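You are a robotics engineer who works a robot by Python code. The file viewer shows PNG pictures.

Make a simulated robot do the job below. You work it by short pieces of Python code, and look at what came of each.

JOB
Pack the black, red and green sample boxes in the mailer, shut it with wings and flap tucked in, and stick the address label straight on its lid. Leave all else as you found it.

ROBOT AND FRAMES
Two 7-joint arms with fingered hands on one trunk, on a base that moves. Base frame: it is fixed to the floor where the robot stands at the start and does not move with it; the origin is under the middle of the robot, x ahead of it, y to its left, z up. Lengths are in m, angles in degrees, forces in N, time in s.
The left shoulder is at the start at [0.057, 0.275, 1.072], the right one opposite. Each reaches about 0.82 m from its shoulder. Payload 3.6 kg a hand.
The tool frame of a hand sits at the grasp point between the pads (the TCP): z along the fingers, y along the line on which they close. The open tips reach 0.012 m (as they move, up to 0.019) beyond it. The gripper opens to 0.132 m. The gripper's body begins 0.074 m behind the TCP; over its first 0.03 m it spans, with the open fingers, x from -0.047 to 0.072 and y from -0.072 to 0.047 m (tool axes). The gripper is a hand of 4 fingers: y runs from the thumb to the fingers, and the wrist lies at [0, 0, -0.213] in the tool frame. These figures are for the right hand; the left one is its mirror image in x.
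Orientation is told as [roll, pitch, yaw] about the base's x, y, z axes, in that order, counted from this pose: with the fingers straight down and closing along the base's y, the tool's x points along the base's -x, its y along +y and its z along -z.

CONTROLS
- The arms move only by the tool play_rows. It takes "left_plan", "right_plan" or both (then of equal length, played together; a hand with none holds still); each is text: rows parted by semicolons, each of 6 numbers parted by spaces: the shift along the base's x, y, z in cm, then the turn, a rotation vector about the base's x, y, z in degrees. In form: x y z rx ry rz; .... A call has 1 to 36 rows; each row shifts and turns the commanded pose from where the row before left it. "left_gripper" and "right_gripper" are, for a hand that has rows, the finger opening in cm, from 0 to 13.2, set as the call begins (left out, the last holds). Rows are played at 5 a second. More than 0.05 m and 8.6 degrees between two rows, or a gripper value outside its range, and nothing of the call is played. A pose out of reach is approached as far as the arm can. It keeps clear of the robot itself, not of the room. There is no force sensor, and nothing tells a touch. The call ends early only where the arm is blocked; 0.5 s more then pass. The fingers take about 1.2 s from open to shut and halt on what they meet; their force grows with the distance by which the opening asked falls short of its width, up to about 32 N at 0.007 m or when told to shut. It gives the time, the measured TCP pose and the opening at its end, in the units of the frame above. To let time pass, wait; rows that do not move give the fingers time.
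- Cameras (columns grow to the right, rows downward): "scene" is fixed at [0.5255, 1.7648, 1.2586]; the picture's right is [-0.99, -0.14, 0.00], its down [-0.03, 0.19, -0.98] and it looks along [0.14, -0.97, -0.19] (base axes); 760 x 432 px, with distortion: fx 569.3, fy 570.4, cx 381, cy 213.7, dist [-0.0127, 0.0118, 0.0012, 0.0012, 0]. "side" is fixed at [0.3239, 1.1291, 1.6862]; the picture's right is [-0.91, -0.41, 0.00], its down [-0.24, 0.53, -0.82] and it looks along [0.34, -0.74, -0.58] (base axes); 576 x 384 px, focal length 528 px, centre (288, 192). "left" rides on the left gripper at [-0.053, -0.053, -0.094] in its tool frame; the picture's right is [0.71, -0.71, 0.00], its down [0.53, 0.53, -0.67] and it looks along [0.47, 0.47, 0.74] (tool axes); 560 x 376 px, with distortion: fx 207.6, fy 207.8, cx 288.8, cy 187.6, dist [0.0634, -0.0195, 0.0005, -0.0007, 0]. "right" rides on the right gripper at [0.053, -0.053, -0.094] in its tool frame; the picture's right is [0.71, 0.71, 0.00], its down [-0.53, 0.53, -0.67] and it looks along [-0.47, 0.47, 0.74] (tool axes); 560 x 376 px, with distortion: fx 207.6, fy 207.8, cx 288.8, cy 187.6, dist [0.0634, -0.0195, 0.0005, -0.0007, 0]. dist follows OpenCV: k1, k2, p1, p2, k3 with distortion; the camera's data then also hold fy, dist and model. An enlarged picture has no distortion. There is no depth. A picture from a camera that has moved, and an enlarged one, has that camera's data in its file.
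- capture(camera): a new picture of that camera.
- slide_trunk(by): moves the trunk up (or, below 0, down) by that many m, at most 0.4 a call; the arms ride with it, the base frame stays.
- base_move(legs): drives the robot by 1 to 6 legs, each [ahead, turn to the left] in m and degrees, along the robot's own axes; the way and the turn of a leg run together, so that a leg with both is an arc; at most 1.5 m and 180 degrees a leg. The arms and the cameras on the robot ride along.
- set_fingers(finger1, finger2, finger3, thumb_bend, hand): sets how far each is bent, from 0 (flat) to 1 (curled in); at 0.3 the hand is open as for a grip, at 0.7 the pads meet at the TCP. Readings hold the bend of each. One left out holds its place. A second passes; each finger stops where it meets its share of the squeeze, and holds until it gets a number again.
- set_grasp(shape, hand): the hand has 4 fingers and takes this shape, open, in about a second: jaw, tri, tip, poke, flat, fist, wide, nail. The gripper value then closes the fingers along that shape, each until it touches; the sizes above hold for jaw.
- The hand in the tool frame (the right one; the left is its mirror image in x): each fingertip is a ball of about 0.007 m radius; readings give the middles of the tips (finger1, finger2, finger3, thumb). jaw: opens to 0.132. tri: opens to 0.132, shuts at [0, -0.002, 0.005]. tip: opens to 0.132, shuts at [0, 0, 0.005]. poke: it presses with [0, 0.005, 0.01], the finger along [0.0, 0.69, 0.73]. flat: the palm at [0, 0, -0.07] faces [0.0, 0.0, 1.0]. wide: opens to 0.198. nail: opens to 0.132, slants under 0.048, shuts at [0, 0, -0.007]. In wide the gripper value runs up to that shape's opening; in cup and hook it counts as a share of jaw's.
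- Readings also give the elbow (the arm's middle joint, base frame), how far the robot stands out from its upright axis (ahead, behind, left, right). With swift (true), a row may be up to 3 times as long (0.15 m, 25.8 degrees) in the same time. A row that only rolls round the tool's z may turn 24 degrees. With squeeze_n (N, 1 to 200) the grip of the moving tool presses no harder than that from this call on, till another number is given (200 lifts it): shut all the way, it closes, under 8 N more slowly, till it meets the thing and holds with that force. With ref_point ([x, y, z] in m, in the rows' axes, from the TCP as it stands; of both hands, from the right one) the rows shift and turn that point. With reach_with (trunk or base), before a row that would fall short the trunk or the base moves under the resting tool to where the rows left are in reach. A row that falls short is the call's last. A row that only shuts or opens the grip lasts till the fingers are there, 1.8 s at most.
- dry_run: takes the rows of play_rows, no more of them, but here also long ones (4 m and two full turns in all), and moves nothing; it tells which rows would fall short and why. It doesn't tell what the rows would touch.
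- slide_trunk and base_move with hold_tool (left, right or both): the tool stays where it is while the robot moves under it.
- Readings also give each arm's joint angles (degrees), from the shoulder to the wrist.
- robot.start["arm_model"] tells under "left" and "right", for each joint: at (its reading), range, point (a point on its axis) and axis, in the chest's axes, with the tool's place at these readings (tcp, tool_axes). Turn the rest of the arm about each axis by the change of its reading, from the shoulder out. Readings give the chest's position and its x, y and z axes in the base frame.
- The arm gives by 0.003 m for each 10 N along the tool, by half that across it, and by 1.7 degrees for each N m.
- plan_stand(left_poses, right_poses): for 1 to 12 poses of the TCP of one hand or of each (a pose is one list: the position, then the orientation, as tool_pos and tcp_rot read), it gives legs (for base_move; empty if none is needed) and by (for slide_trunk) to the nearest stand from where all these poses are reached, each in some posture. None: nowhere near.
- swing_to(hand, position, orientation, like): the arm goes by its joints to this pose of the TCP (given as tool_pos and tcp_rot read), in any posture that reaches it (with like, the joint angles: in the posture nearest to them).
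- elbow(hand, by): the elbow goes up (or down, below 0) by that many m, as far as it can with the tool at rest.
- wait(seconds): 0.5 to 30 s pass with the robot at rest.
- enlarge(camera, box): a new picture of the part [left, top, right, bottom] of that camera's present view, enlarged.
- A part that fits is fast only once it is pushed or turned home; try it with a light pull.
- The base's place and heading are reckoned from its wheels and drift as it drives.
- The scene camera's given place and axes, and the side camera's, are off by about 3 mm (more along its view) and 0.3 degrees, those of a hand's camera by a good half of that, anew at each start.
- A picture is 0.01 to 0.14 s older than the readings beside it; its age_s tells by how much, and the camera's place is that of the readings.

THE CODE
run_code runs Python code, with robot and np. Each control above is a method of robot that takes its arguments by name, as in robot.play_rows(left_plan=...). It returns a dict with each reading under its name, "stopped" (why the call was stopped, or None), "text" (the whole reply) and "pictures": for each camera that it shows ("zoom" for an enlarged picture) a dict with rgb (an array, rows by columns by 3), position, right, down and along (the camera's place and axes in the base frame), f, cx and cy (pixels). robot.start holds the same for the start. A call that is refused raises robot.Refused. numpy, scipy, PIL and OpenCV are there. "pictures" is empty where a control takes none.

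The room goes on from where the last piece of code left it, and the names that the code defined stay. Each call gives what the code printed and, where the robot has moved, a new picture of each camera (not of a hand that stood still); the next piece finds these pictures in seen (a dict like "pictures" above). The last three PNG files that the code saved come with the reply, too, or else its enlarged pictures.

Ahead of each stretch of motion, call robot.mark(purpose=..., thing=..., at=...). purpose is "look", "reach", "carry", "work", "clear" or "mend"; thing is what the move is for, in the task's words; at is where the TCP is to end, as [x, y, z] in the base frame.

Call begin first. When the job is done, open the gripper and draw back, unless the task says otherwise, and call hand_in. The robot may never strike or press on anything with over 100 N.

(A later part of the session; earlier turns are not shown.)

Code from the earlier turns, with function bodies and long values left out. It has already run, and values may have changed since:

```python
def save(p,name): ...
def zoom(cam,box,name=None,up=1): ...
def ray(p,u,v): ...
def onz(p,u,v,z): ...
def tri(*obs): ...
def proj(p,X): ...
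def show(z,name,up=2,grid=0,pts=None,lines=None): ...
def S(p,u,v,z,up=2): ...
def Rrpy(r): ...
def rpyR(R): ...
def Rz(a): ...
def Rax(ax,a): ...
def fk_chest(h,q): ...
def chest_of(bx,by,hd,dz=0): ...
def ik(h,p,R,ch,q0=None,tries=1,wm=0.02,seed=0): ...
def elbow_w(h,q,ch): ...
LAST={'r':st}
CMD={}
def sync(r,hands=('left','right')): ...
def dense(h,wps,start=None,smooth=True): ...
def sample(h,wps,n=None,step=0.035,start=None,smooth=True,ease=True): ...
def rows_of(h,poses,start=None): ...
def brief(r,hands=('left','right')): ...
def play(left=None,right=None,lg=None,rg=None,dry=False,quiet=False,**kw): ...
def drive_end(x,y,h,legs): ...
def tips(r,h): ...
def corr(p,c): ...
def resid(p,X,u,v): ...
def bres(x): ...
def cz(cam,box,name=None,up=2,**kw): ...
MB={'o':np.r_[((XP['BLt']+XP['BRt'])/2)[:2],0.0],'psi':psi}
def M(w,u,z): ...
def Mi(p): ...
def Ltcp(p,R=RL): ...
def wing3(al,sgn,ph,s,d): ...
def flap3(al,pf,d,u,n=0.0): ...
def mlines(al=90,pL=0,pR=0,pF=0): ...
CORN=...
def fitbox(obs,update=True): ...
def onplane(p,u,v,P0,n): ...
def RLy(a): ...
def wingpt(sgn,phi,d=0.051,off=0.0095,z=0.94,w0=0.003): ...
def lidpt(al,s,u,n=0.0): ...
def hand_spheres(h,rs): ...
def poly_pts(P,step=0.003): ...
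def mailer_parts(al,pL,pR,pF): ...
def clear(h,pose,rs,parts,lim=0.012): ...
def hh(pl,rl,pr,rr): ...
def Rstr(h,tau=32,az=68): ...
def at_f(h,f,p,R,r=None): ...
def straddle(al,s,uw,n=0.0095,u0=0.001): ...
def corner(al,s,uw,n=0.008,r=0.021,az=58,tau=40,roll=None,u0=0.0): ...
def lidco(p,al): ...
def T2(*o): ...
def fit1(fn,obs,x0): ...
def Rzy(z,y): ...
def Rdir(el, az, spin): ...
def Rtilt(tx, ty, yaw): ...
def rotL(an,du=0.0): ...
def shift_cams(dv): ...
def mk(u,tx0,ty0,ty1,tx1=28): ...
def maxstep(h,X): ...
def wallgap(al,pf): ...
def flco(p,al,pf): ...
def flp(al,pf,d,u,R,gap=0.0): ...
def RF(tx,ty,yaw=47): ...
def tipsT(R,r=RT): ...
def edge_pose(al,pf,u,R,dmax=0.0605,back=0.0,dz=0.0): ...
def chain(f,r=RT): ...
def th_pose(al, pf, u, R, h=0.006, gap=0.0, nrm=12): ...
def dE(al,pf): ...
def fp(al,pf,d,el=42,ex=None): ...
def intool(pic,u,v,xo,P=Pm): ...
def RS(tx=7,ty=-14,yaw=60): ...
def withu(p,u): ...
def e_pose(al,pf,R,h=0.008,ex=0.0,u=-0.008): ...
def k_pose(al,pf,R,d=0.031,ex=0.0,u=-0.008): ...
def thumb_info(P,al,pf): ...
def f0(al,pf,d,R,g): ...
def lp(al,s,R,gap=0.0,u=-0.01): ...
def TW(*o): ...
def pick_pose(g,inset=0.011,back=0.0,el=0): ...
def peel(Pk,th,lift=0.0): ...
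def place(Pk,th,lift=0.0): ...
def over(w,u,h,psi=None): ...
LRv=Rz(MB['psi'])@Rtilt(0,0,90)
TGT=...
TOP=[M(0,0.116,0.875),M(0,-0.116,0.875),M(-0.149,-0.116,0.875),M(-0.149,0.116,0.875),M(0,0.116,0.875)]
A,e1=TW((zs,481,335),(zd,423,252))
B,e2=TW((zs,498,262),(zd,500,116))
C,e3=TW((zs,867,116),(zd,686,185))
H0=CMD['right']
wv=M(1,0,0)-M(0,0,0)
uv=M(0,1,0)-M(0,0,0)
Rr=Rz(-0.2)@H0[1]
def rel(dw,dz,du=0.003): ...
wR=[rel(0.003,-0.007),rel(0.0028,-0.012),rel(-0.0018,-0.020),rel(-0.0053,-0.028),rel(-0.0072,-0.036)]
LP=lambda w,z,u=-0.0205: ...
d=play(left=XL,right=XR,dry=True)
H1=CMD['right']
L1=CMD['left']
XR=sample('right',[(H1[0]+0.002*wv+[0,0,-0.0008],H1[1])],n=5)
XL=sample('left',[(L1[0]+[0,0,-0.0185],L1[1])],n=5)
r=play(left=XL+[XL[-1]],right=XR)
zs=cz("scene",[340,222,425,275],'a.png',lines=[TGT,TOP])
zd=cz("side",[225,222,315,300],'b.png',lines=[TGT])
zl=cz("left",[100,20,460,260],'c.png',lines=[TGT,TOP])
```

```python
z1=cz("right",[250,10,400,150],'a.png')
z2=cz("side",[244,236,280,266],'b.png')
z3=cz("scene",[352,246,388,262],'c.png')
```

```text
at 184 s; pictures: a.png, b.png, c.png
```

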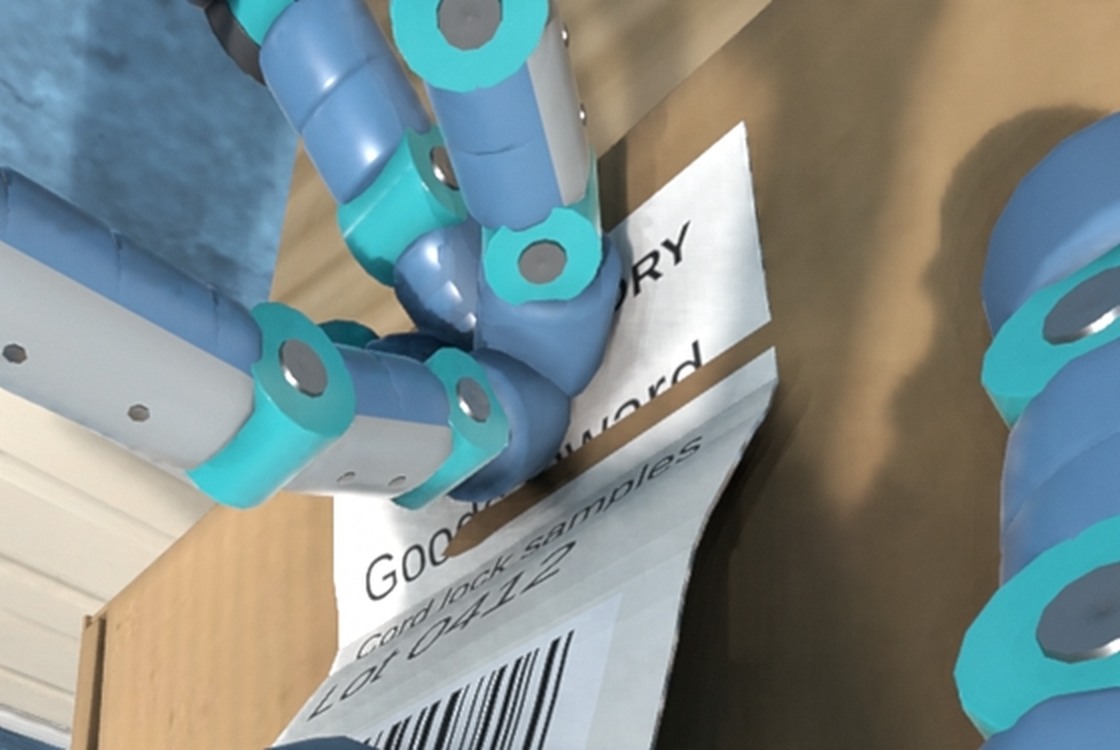

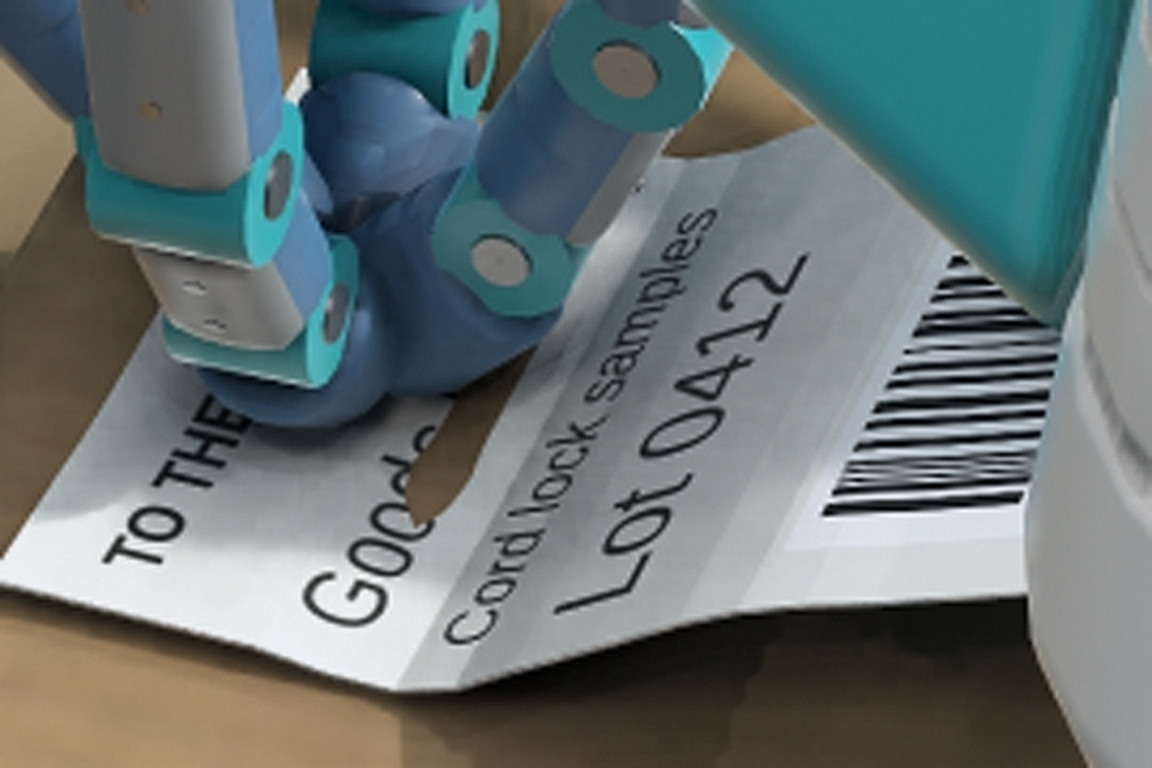

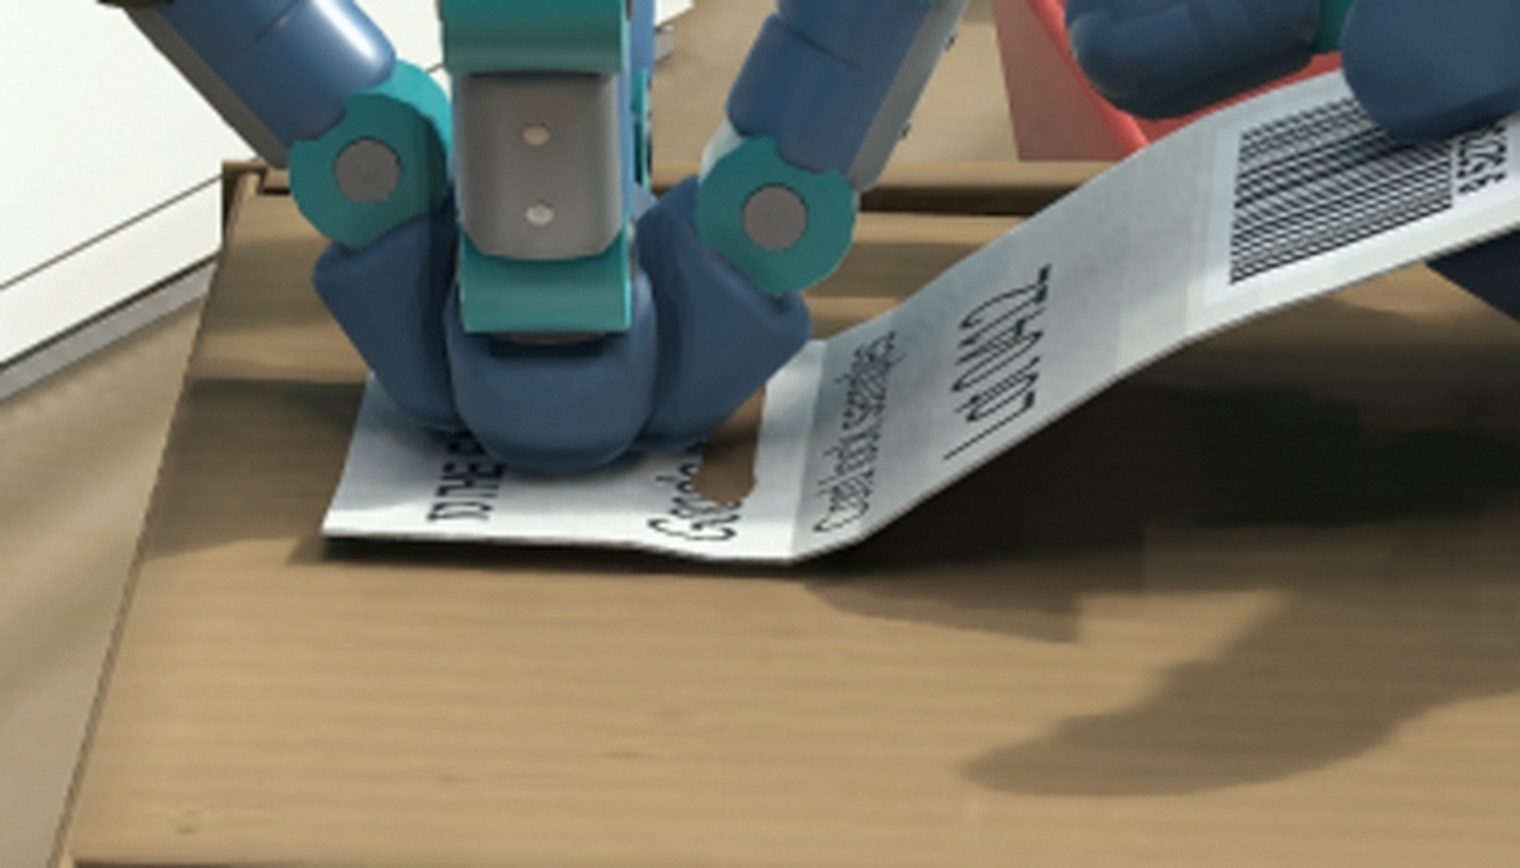

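```python
H2=CMD['right']
robot.mark(purpose="clear",thing="address label",at=[float(v) for v in H2[0]-0.055*wv])
r=robot.set_fingers(thumb_bend=0.6,hand='right'); LAST['r']=r
print(r['right_bend'],r['right_fingertips'],r['right_tool_pos'])
zs=cz("scene",[340,222,425,275],'a.png',lines=[TGT,TOP])
z1=cz("right",[180,0,460,240],'c.png')
wR=[(H2[0]-0.025*wv+[0,0,0.002],H2[1]),(H2[0]-0.052*wv-0.012*uv+[0,0,0.008],Rz(3)@H2[1]),(np.array([0.635,0.22,0.945]),Rz(14)@H2[1]),(np.array([0.625,0.09,0.975]),Rz(20)@H2[1])]
XR=sample('right',wR,n=14); print(maxstep('right',XR)); d=play(right=XR,dry=True)
```

```text
[0.27, 0.71, 0.28, 0.63] [[0.0747, 0.0003, 0.004], [0.0, 0.0056, 0.0035], [-0.0753, 0.0002, 0.0041], [0.0008, -0.0197, 0.005]] [0.7022, 0.3186, 0.9093]
(np.float64(0.02644915750662215), np.float64(3.053595687896102))
every row is in reach
right fingertips at the last pose, as now bent (base frame): [[0.684, 0.043, 0.965], [0.626, 0.091, 0.97], [0.572, 0.141, 0.985], [0.634, 0.096, 0.992]]
at 186 s; pictures: scene, right, side, a.png, c.png
```

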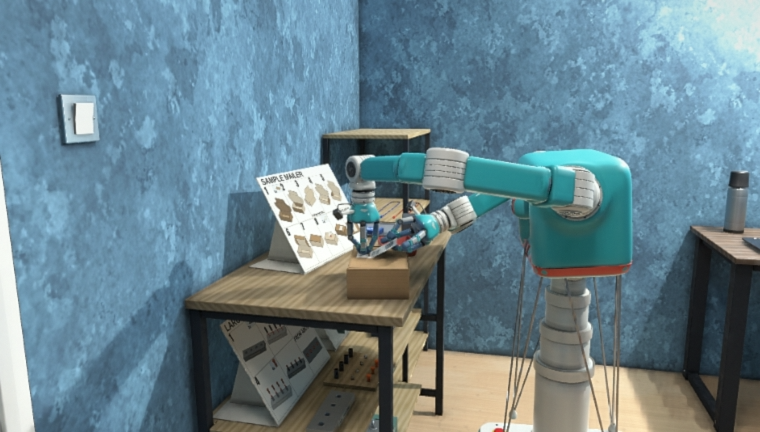

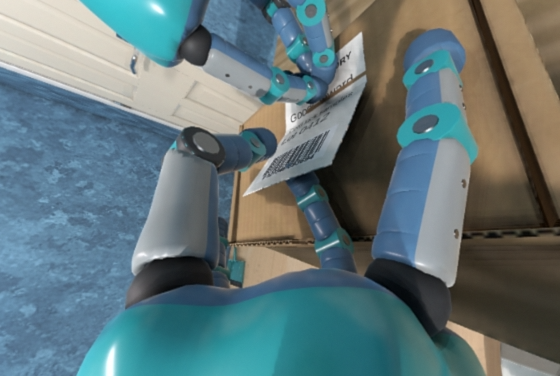

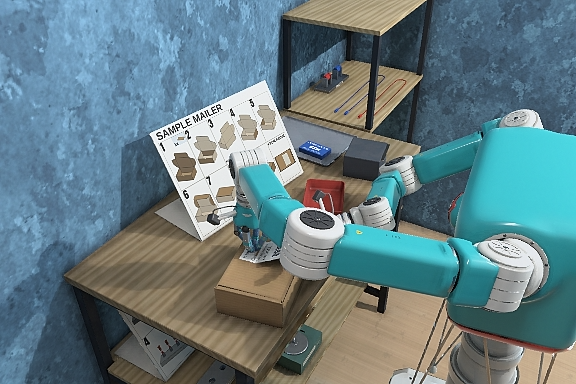

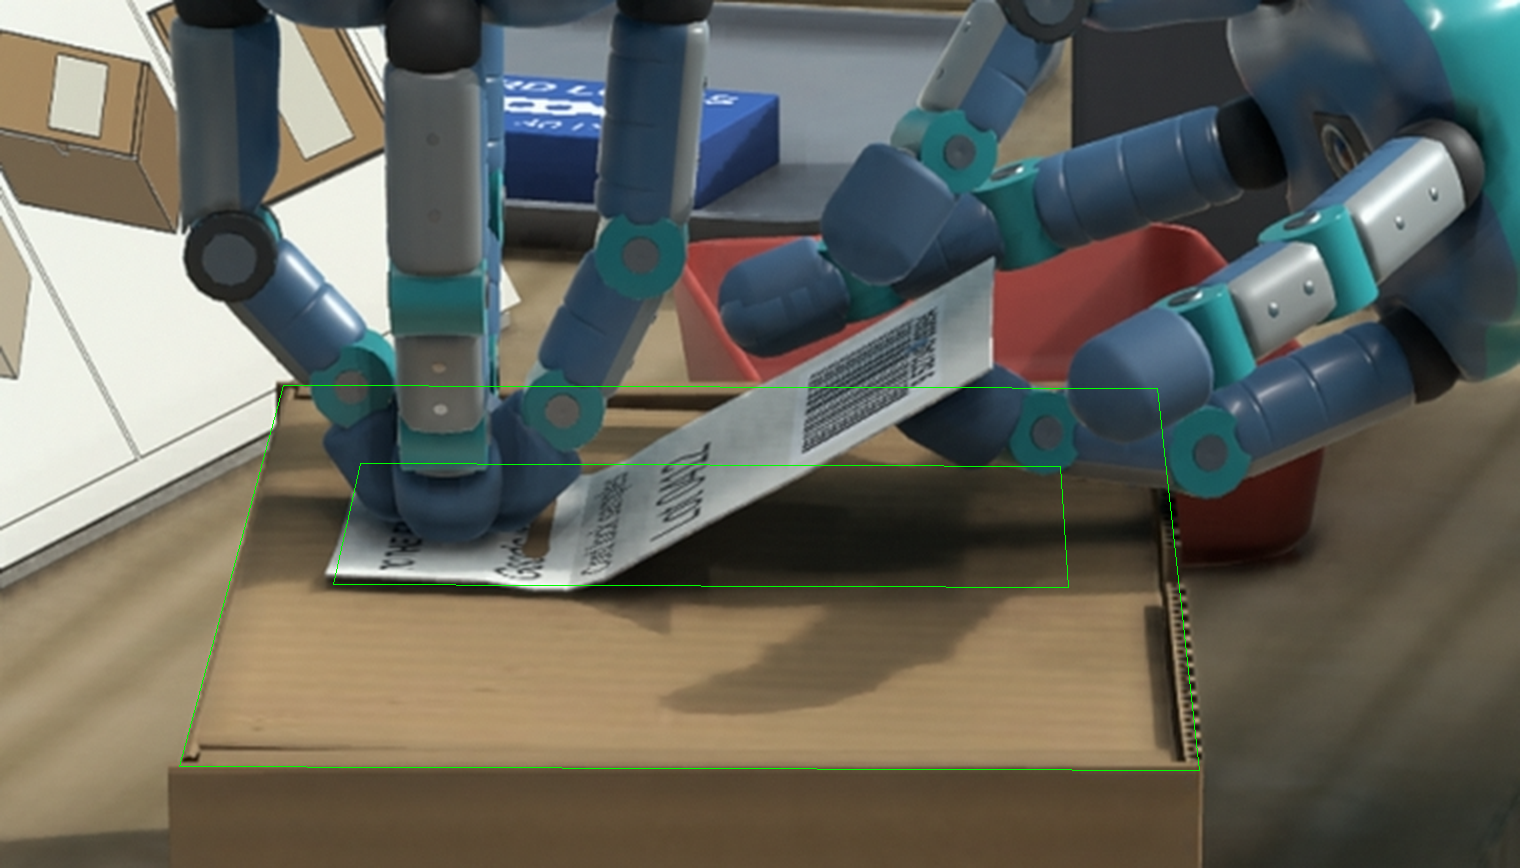

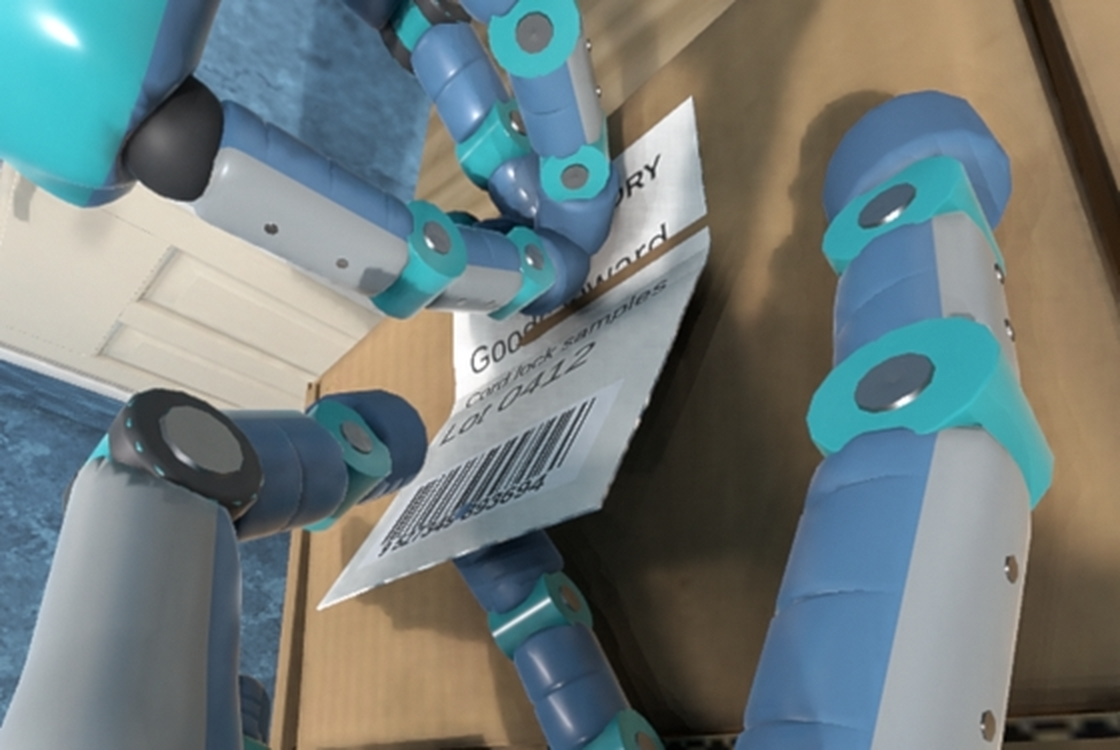

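```python
wR=[(H2[0]-0.025*wv+[0,0,0.001],H2[1]),(H2[0]-0.055*wv-0.012*uv+[0,0,0.006],Rz(3)@H2[1])]
XR=sample('right',wR,n=7); print(maxstep('right',XR))
robot.mark(purpose="clear",thing="address label",at=[float(v) for v in XR[-1][0]])
r=play(right=XR)
print(r['left_tool_pos'])
zs=cz("scene",[340,222,425,275],'a.png',lines=[TGT,TOP])
zd=cz("side",[225,222,315,300],'b.png',lines=[TGT])
z1=cz("right",[180,0,460,240],'c.png')
```

```text
(np.float64(0.009840507253502486), np.float64(0.8954867626294952))
stopped: None t 187.4 base [0.2204, 0.1316, -0.1] chest [0.2354, 0.1334, 1.0476]
  right [0.6479, 0.3008, 0.9123] [-71.6, -7.7, 121.6] gap 0.0639 q [65.1, 3.5, -65.8, 108.1, -5.0, -80.8, -106.3] elb [0.5357, -0.0839, 0.8972] err mm [-1.  -0.8 -0.2]
[0.7802, 0.3288, 0.8902]
at 187 s; pictures: scene, right, side, a.png, b.png, c.png
```

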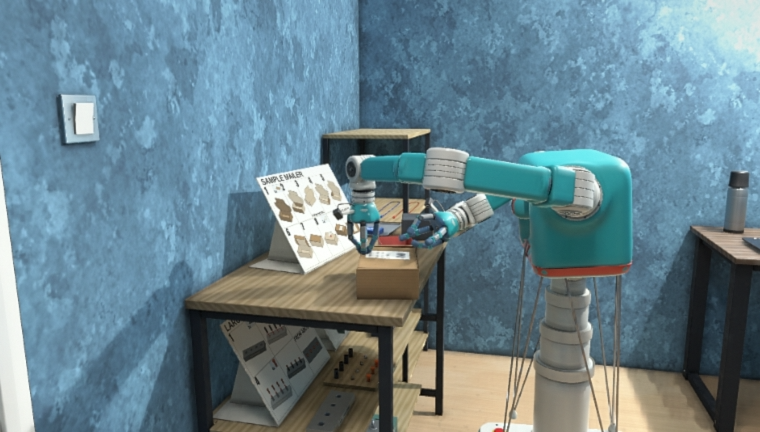

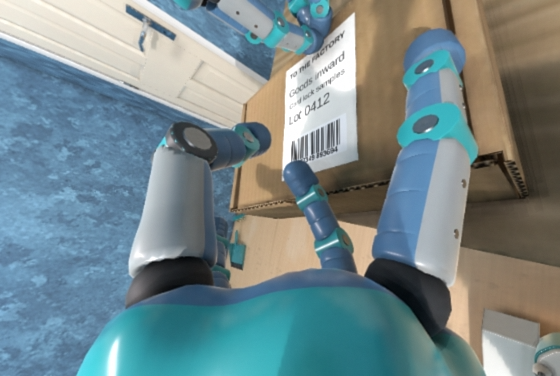

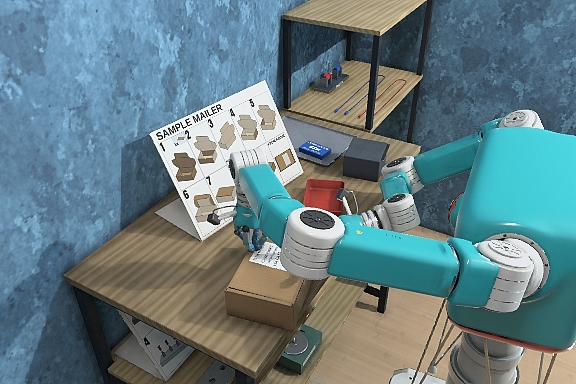

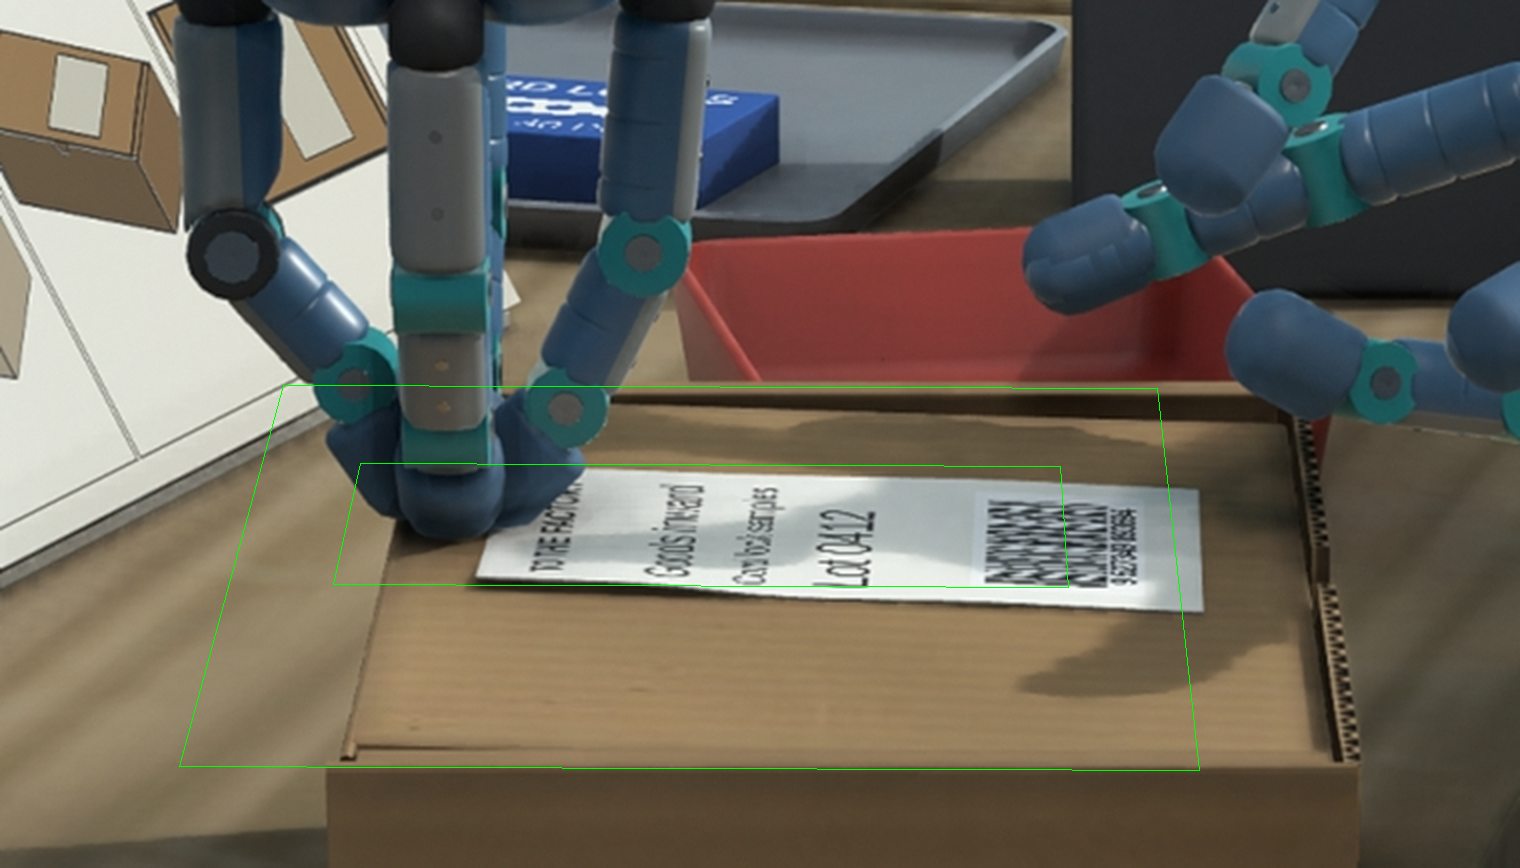

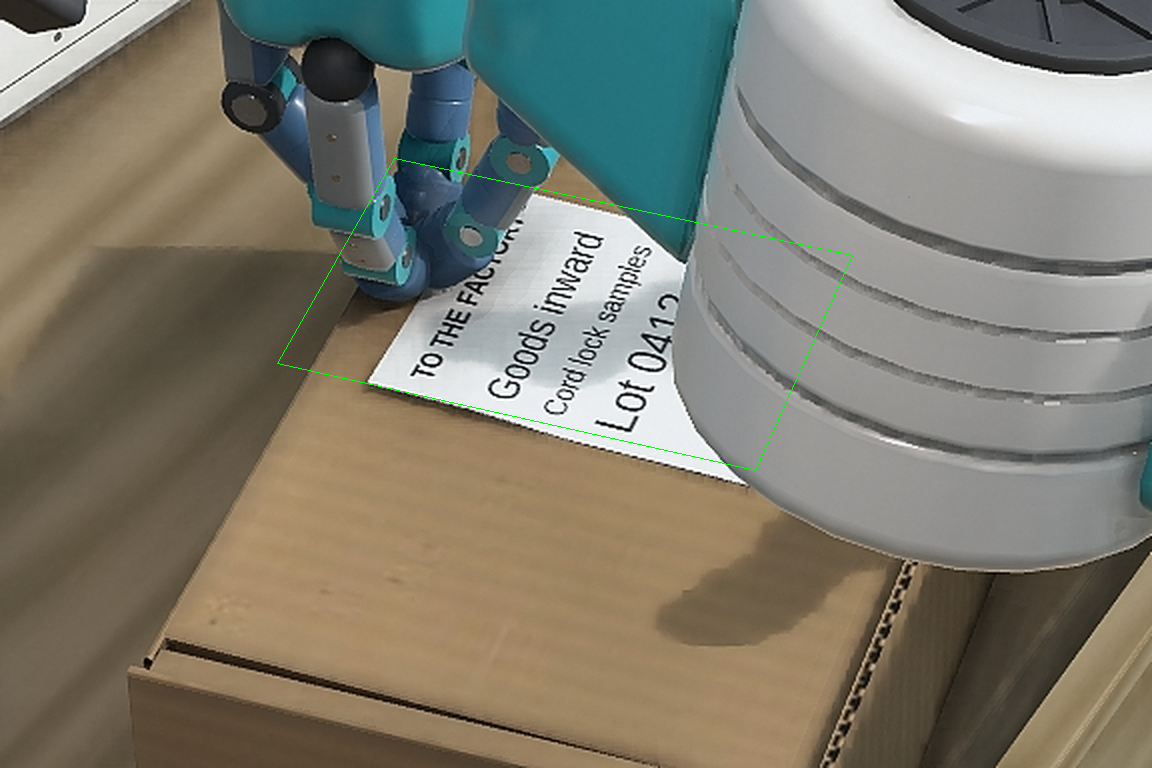

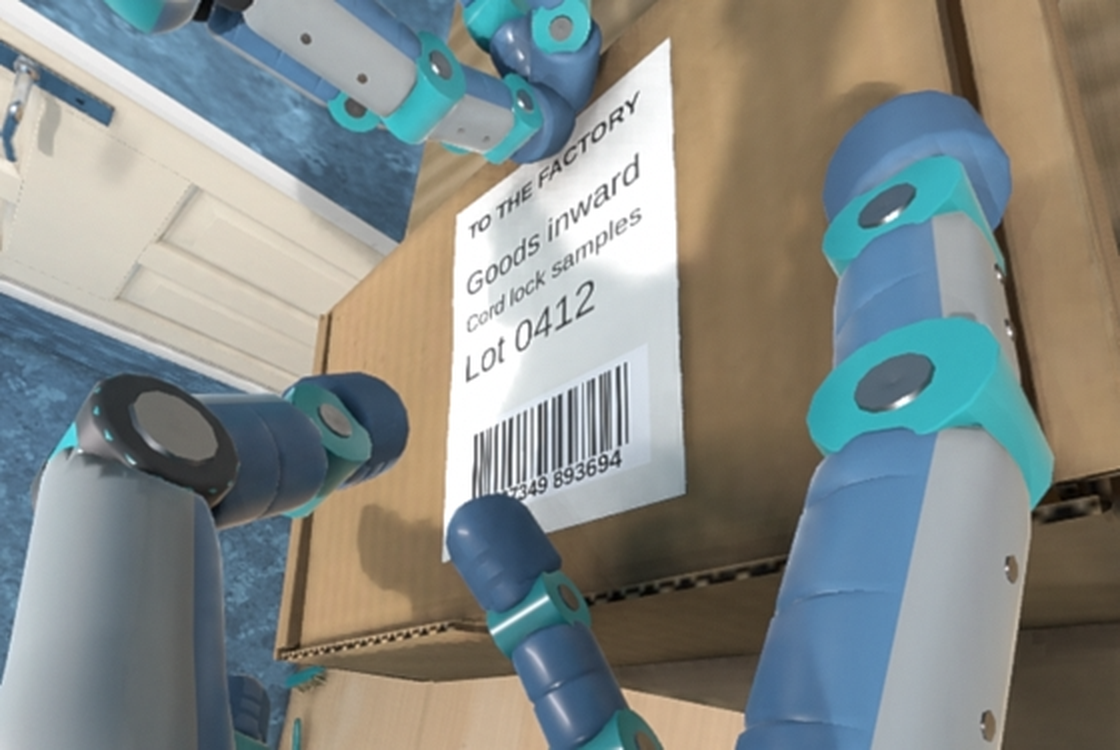

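```python
print(r['right_bend'],r['right_fingertips'])
zs=cz("scene",[345,235,430,305],'a.png')
zd=cz("side",[215,235,320,335],'b.png')
zl=cz("left",[0,0,560,376],'c.png')
```

```text
[0.27, 0.71, 0.28, 0.6] [[0.0747, 0.0003, 0.004], [0.0, 0.0056, 0.0035], [-0.0753, 0.0002, 0.0041], [0.0, -0.023, 0.0052]]
at 187 s; pictures: a.png, b.png, c.png
```

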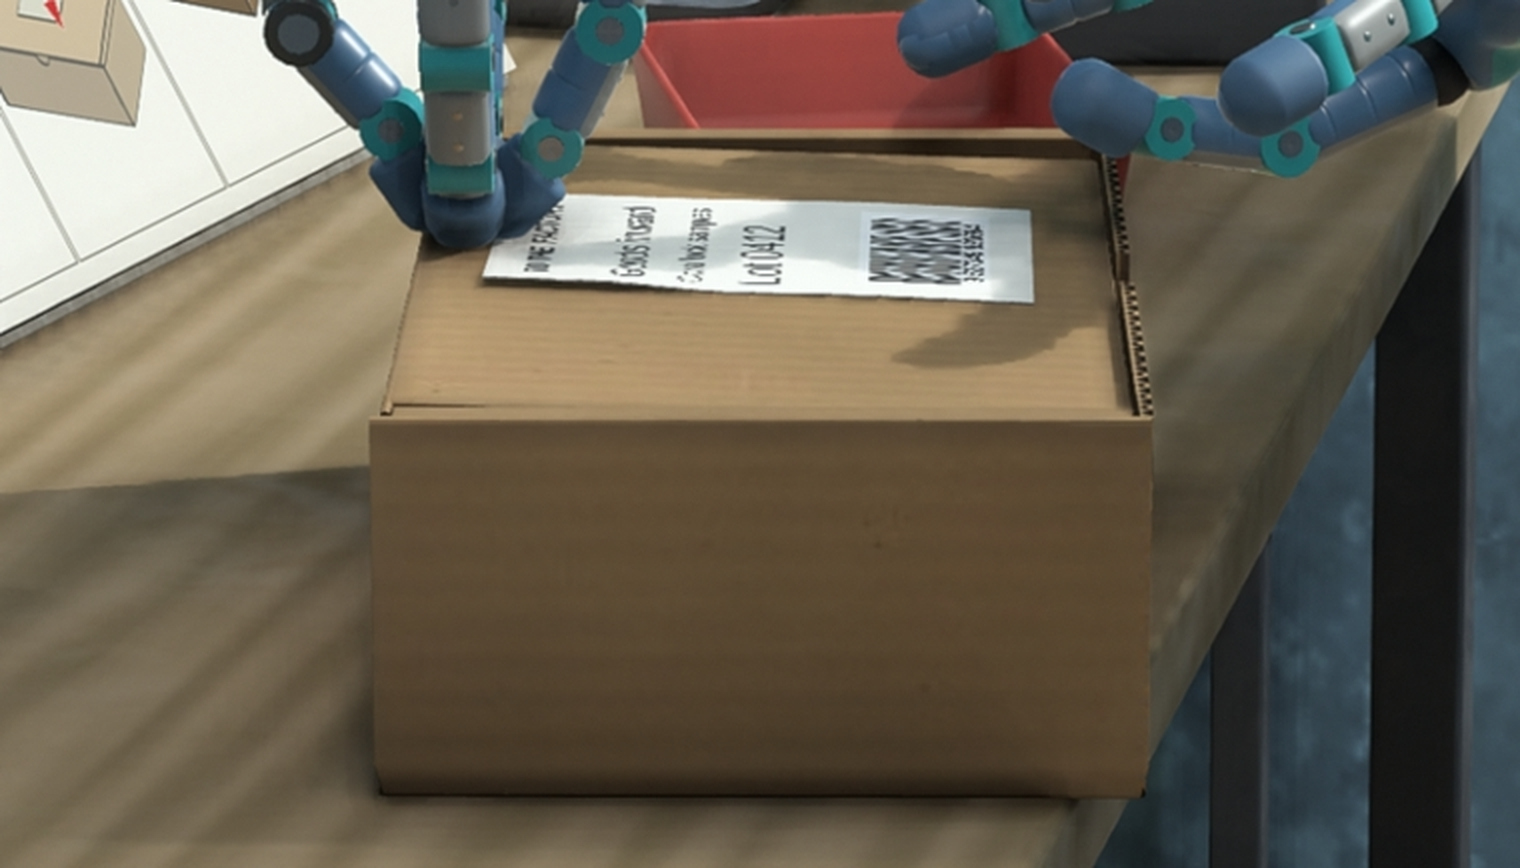

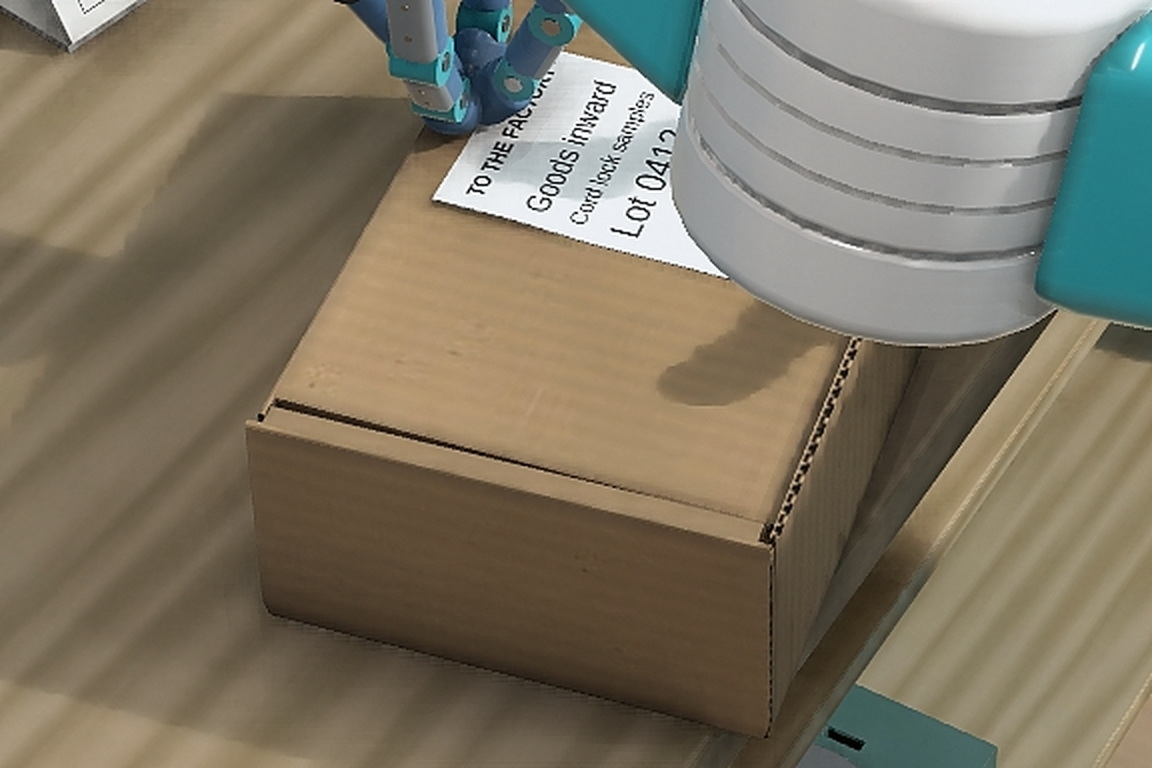

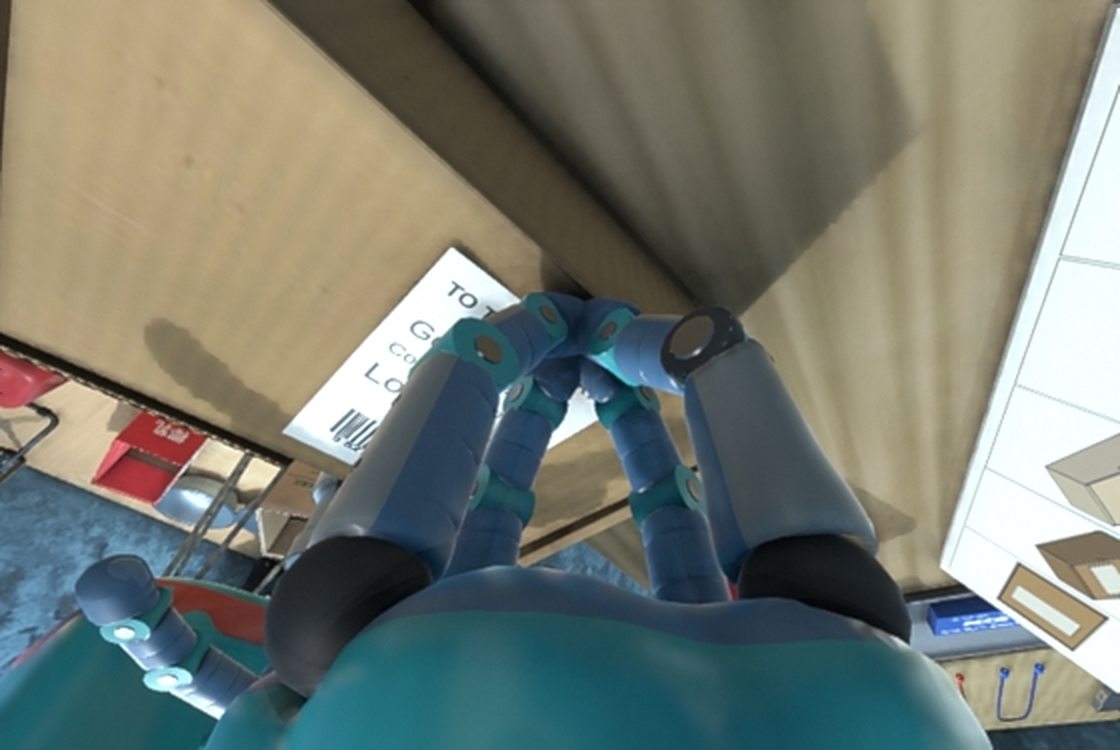

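```python
print(CORN)
MB_old=dict(o=MB['o'].copy(),psi=MB['psi'])
fitbox([('FLt',zs,1153,420),('FLb',zs,1146,797),('BLt',zs,370,420),('FLt',zd,772,546),('FLb',zd,768,737),('BLt',zd,246,424),('BLb',zd,270,615),('FRt',zs,1113,129)])
A,e=TW((zs,483,277),(zd,432,200),(zl,452,247)); print('far-left',Mi(A),e)
print('near-left',Mi(TW((zs,1034,302),(zl,283,432),(z1,443,561))[0]),'near-right',Mi(TW((zs,1031,210),(z1,686,493))[0]))
for nm,(u,v),z in (('FR',(669,38),0.8755),('FL',(456,214),0.877),('NR',(686,493),0.8715),('NL',(443,561),0.8715)): print(nm,Mi(S(z1,u,v,z)))
for nm,(u,v),z in (('NR',(1031,210),0.8715),('NL',(1034,302),0.8715)): print(nm,Mi(S(zs,u,v,z)))
print('left tcp',Mi(np.array(r['left_tool_pos'])))
```

```text
{'FLt': (-0.1485, 0.116, 0.8755), 'FRt': (-0.1485, -0.1145, 0.875), 'BLt': (0.001, 0.1165, 0.875), 'BRt': (0.001, -0.1145, 0.874), 'FLb': (-0.1488, 0.116, 0.8), 'BLb': (0.0003, 0.1165, 0.8), 'FRb': (-0.1485, -0.1145, 0.8), 'BRb': (0, -0.1165, 0.8)}
pose [0.7866 0.35   6.8306] res [0.5 0.4 1.1 1.  0.3 1.1 1.2 1.8]
far-left [-0.015   0.0198  0.8779] [0.0004, 0.0001, 0.0005]
near-left [-0.1276  0.022   0.8746] near-right [-0.1287 -0.0542  0.8738]
FR [-0.0104 -0.0555  0.8755]
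FL [-0.0071  0.0235  0.877 ]
NR [-0.1266 -0.0527  0.8715]
NL [-0.1248  0.026   0.8715]
NR [-0.1297 -0.0616  0.8715]
NL [-0.1285  0.0142  0.8715]
left tcp [-0.0089 -0.0203  0.8902]
at 187 s; pictures: none, as the robot has not moved
```

```python
wv=M(1,0,0)-M(0,0,0); uv=M(0,1,0)-M(0,0,0)
LD=Rz(MB['psi'])@Rtilt(1.7,0,135)
OFF=np.array([0.0015,0.0005,0.0007])
L2=CMD['left']; UC=-0.0185
wL=[(L2[0]+[0,0,0.010],L2[1]),(M(-0.030,UC,0.907)+OFF,Rz(MB['psi'])@Rtilt(1,0,115)),(M(-0.0505,UC,0.900)+OFF,LD),(M(-0.0505,UC,0.8873)+OFF,LD)]
XL=sample('left',wL,n=12)
# last rows straight down and slow
XL=sample('left',wL[:3],n=8); XL+= [(M(-0.0505,UC,z)+OFF,LD) for z in (0.8955,0.892,0.889,0.8873)]
H3=CMD['right']
wR=[(H3[0]+[-0.008,-0.012,0.016],Rz(2)@H3[1]),(np.array([0.628,0.21,0.96]),Rz(10)@H3[1]),(np.array([0.62,0.13,0.985]),Rz(14)@H3[1])]
XR=sample('right',wR,n=12)
print(maxstep('left',XL),maxstep('right',XR)); print([np.round(Mi(p),4).tolist() for p,_ in XL])
d=play(left=XL,right=XR,dry=True)
if 'every row is in reach' in d['text']:
    robot.mark(purpose="work",thing="address label (press it down)",at=[float(v) for v in XL[-1][0]])
    r=play(left=XL,right=XR)
    print(r['left_fingertips'])
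    zs=cz("scene",[345,225,430,280],'a.png')
    zl=cz("left",[100,20,460,260],'c.png')
```

```text
(np.float64(0.01176292832945344), np.float64(7.154882215286783)) (np.float64(0.020979224382272902), np.float64(1.8408266636971518))
[[-0.0068, -0.0201, 0.901], [-0.01, -0.0198, 0.9044], [-0.0168, -0.0192, 0.9067], [-0.0252, -0.0184, 0.9076], [-0.0323, -0.018, 0.9074], [-0.039, -0.0179, 0.9056], [-0.0448, -0.018, 0.9031], [-0.049, -0.0182, 0.9007], [-0.049, -0.0182, 0.8962], [-0.049, -0.0182, 0.8927], [-0.049, -0.0182, 0.8897], [-0.049, -0.0182, 0.888]]
every row is in reach
left fingertips at the last pose, as now bent (base frame): [[0.736, 0.329, 0.881], [0.737, 0.322, 0.881], [0.744, 0.323, 0.882], [0.743, 0.33, 0.883]]
right fingertips at the last pose, as now bent (base frame): [[0.676, 0.08, 0.975], [0.621, 0.132, 0.98], [0.57, 0.184, 0.995], [0.631, 0.136, 1.006]]
stopped: None t 190.8 base [0.2204, 0.1316, -0.1] chest [0.2343, 0.1319, 1.0465]
  left [0.7408, 0.3259, 0.8906] [-1.3, 1.3, 141.7] gap 0.0 q [99.7, 52.5, -87.1, 89.6, -77.7, 81.0, 107.7] elb [0.5493, 0.5446, 1.1433] err mm [ 0.7 -0.3  2.6]
  right [0.6197, 0.1283, 0.9858] [-71.5, -7.9, 135.7] gap 0.0639 q [59.0, 39.9, -47.1, 143.1, 25.4, -70.8, -117.8] elb [0.5291, -0.2828, 0.935] err mm [-0.3 -1.7  0.8]
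[[-0.0048, 0.0003, 0.0056], [0.0, 0.005, 0.0057], [0.0055, -0.0005, 0.006], [0.0003, -0.0053, 0.0042]]
at 191 s; pictures: scene, right, left, side, a.png, c.png
```

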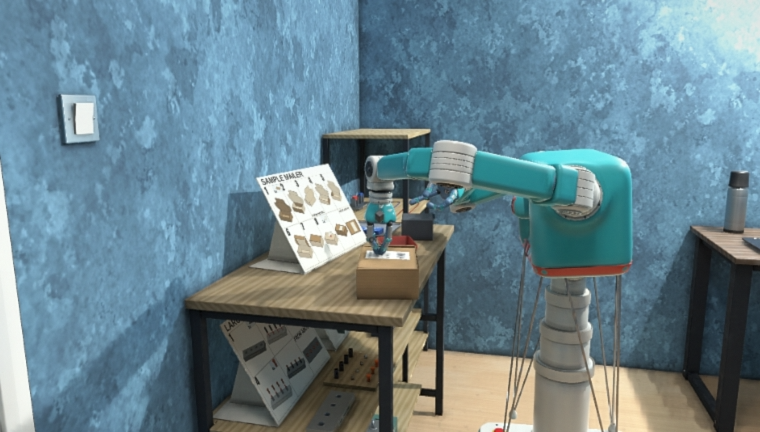

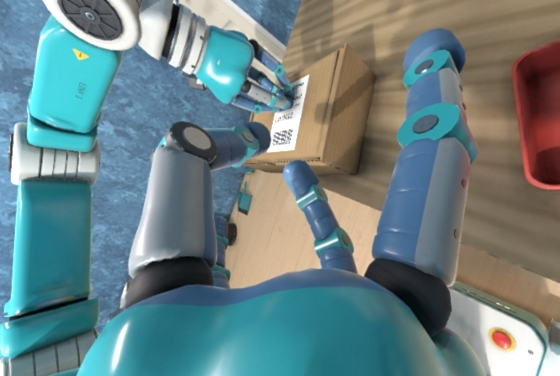

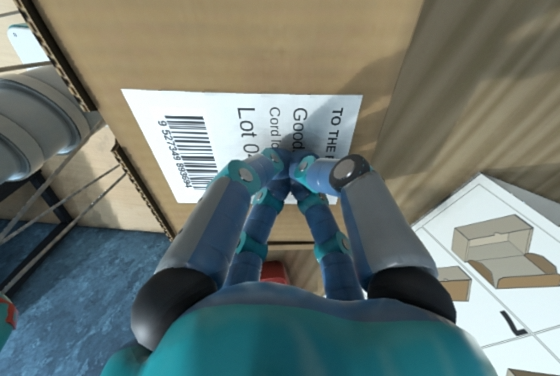

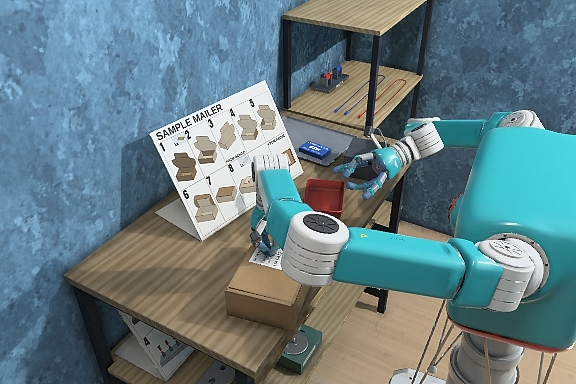

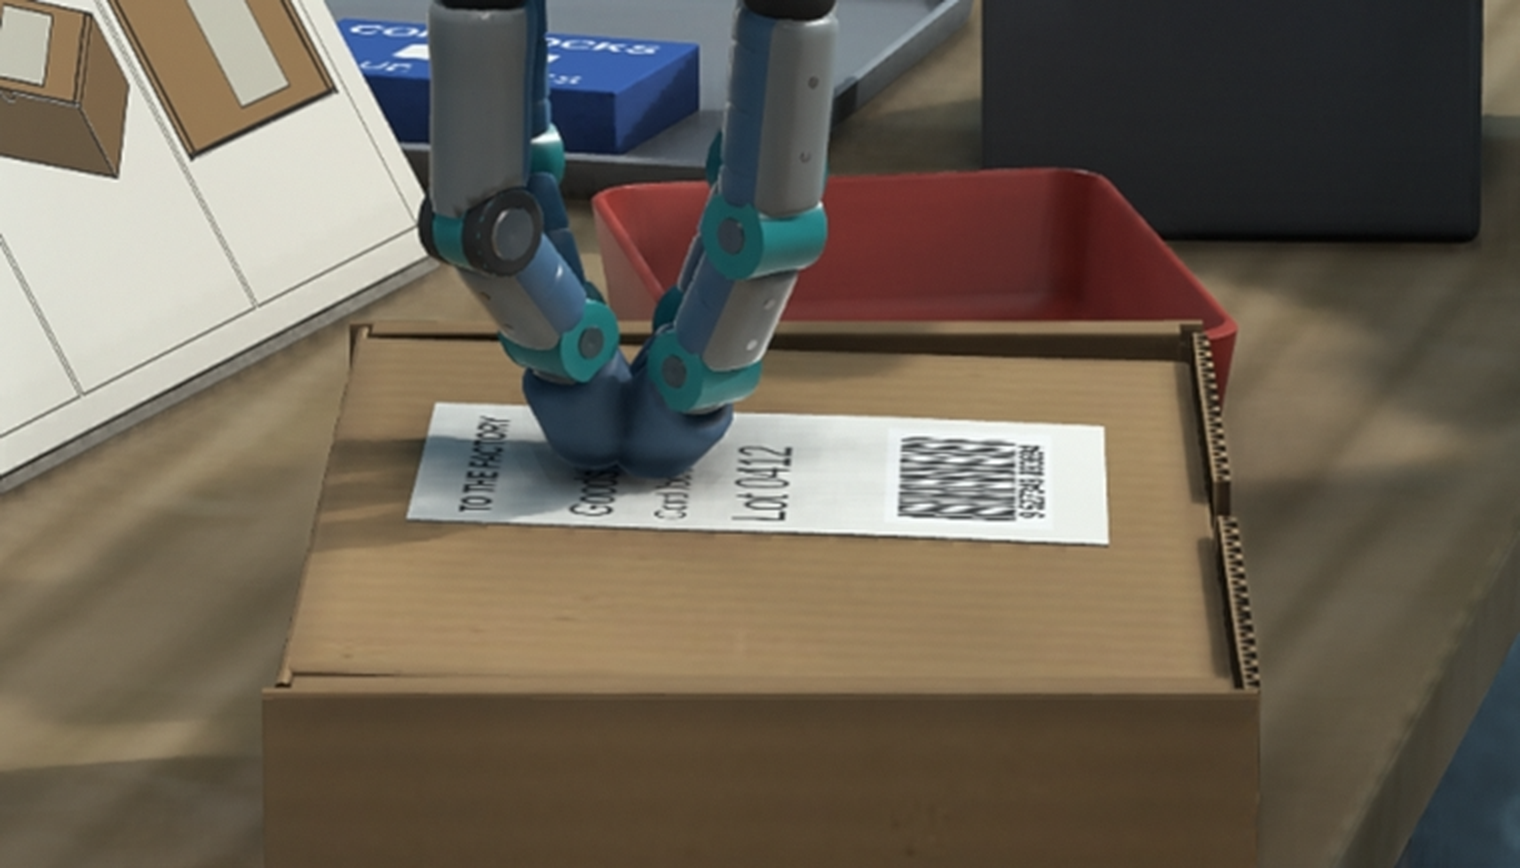

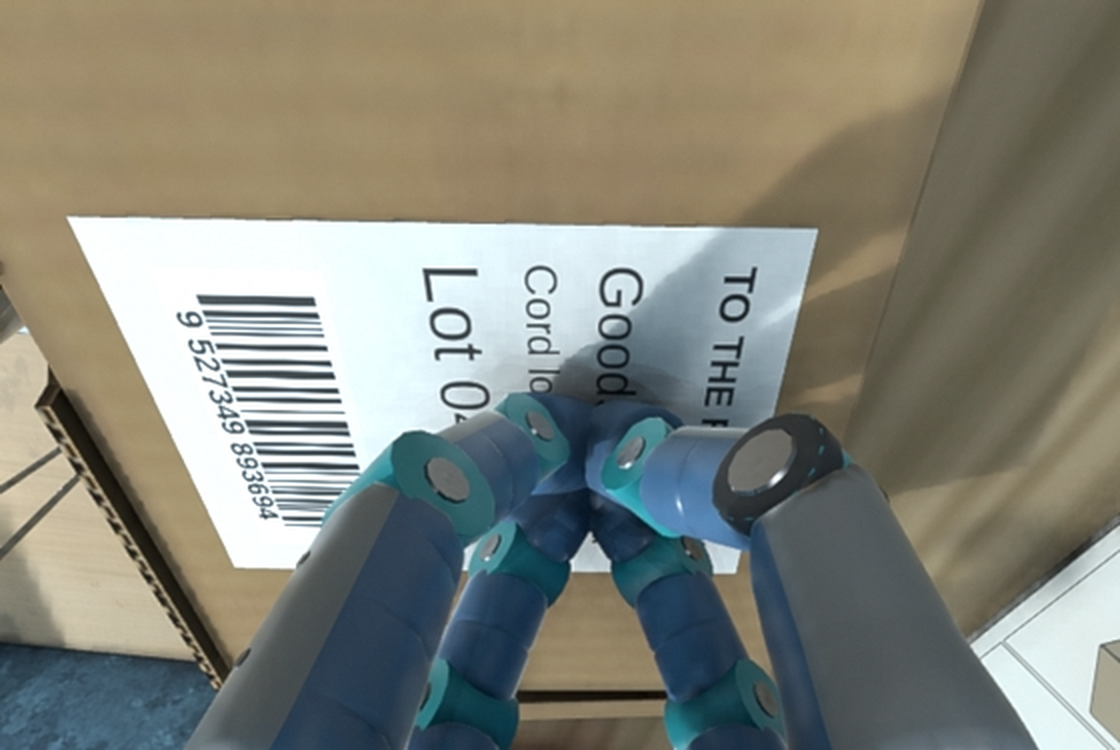

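```python
L3=CMD['left']
p1=L3[0]+[0,0,-0.001]
XL=[(L3[0]+[0,0,-0.0005],L3[1]),(p1,L3[1]),(p1,L3[1]),(p1,L3[1])]
XL+=sample('left',[(p1+0.026*wv+0.001*uv,L3[1])],n=6,start=(p1,L3[1]))
robot.mark(purpose="work",thing="address label (smooth its far part; mailer back from the table edge)",at=[float(v) for v in XL[-1][0]])
r=play(left=XL,lg=6.2)
print(r['left_fingertips'])
zs=cz("scene",[335,225,430,305],'a.png',lines=[TGT,TOP])
zd=cz("side",[205,235,315,335],'b.png',lines=[TGT,TOP])
zl=cz("left",[100,20,460,260],'c.png')
```

```text
stopped: None t 194.5 base [0.2204, 0.1316, -0.1] chest [0.2339, 0.1316, 1.0465]
  left [0.7637, 0.3263, 0.889] [-0.9, 1.1, 141.7] gap 0.0629 q [99.1, 49.7, -86.8, 82.0, -77.2, 82.0, 102.7] elb [0.5587, 0.5318, 1.1328] err mm [-2.1 -3.9  2. ]
[[-0.0391, -0.0001, 0.0049], [0.0002, 0.0366, 0.0049], [0.0375, 0.0006, 0.0055], [0.0006, -0.038, 0.0047]]
at 195 s; pictures: scene, left, side, a.png, b.png, c.png
```

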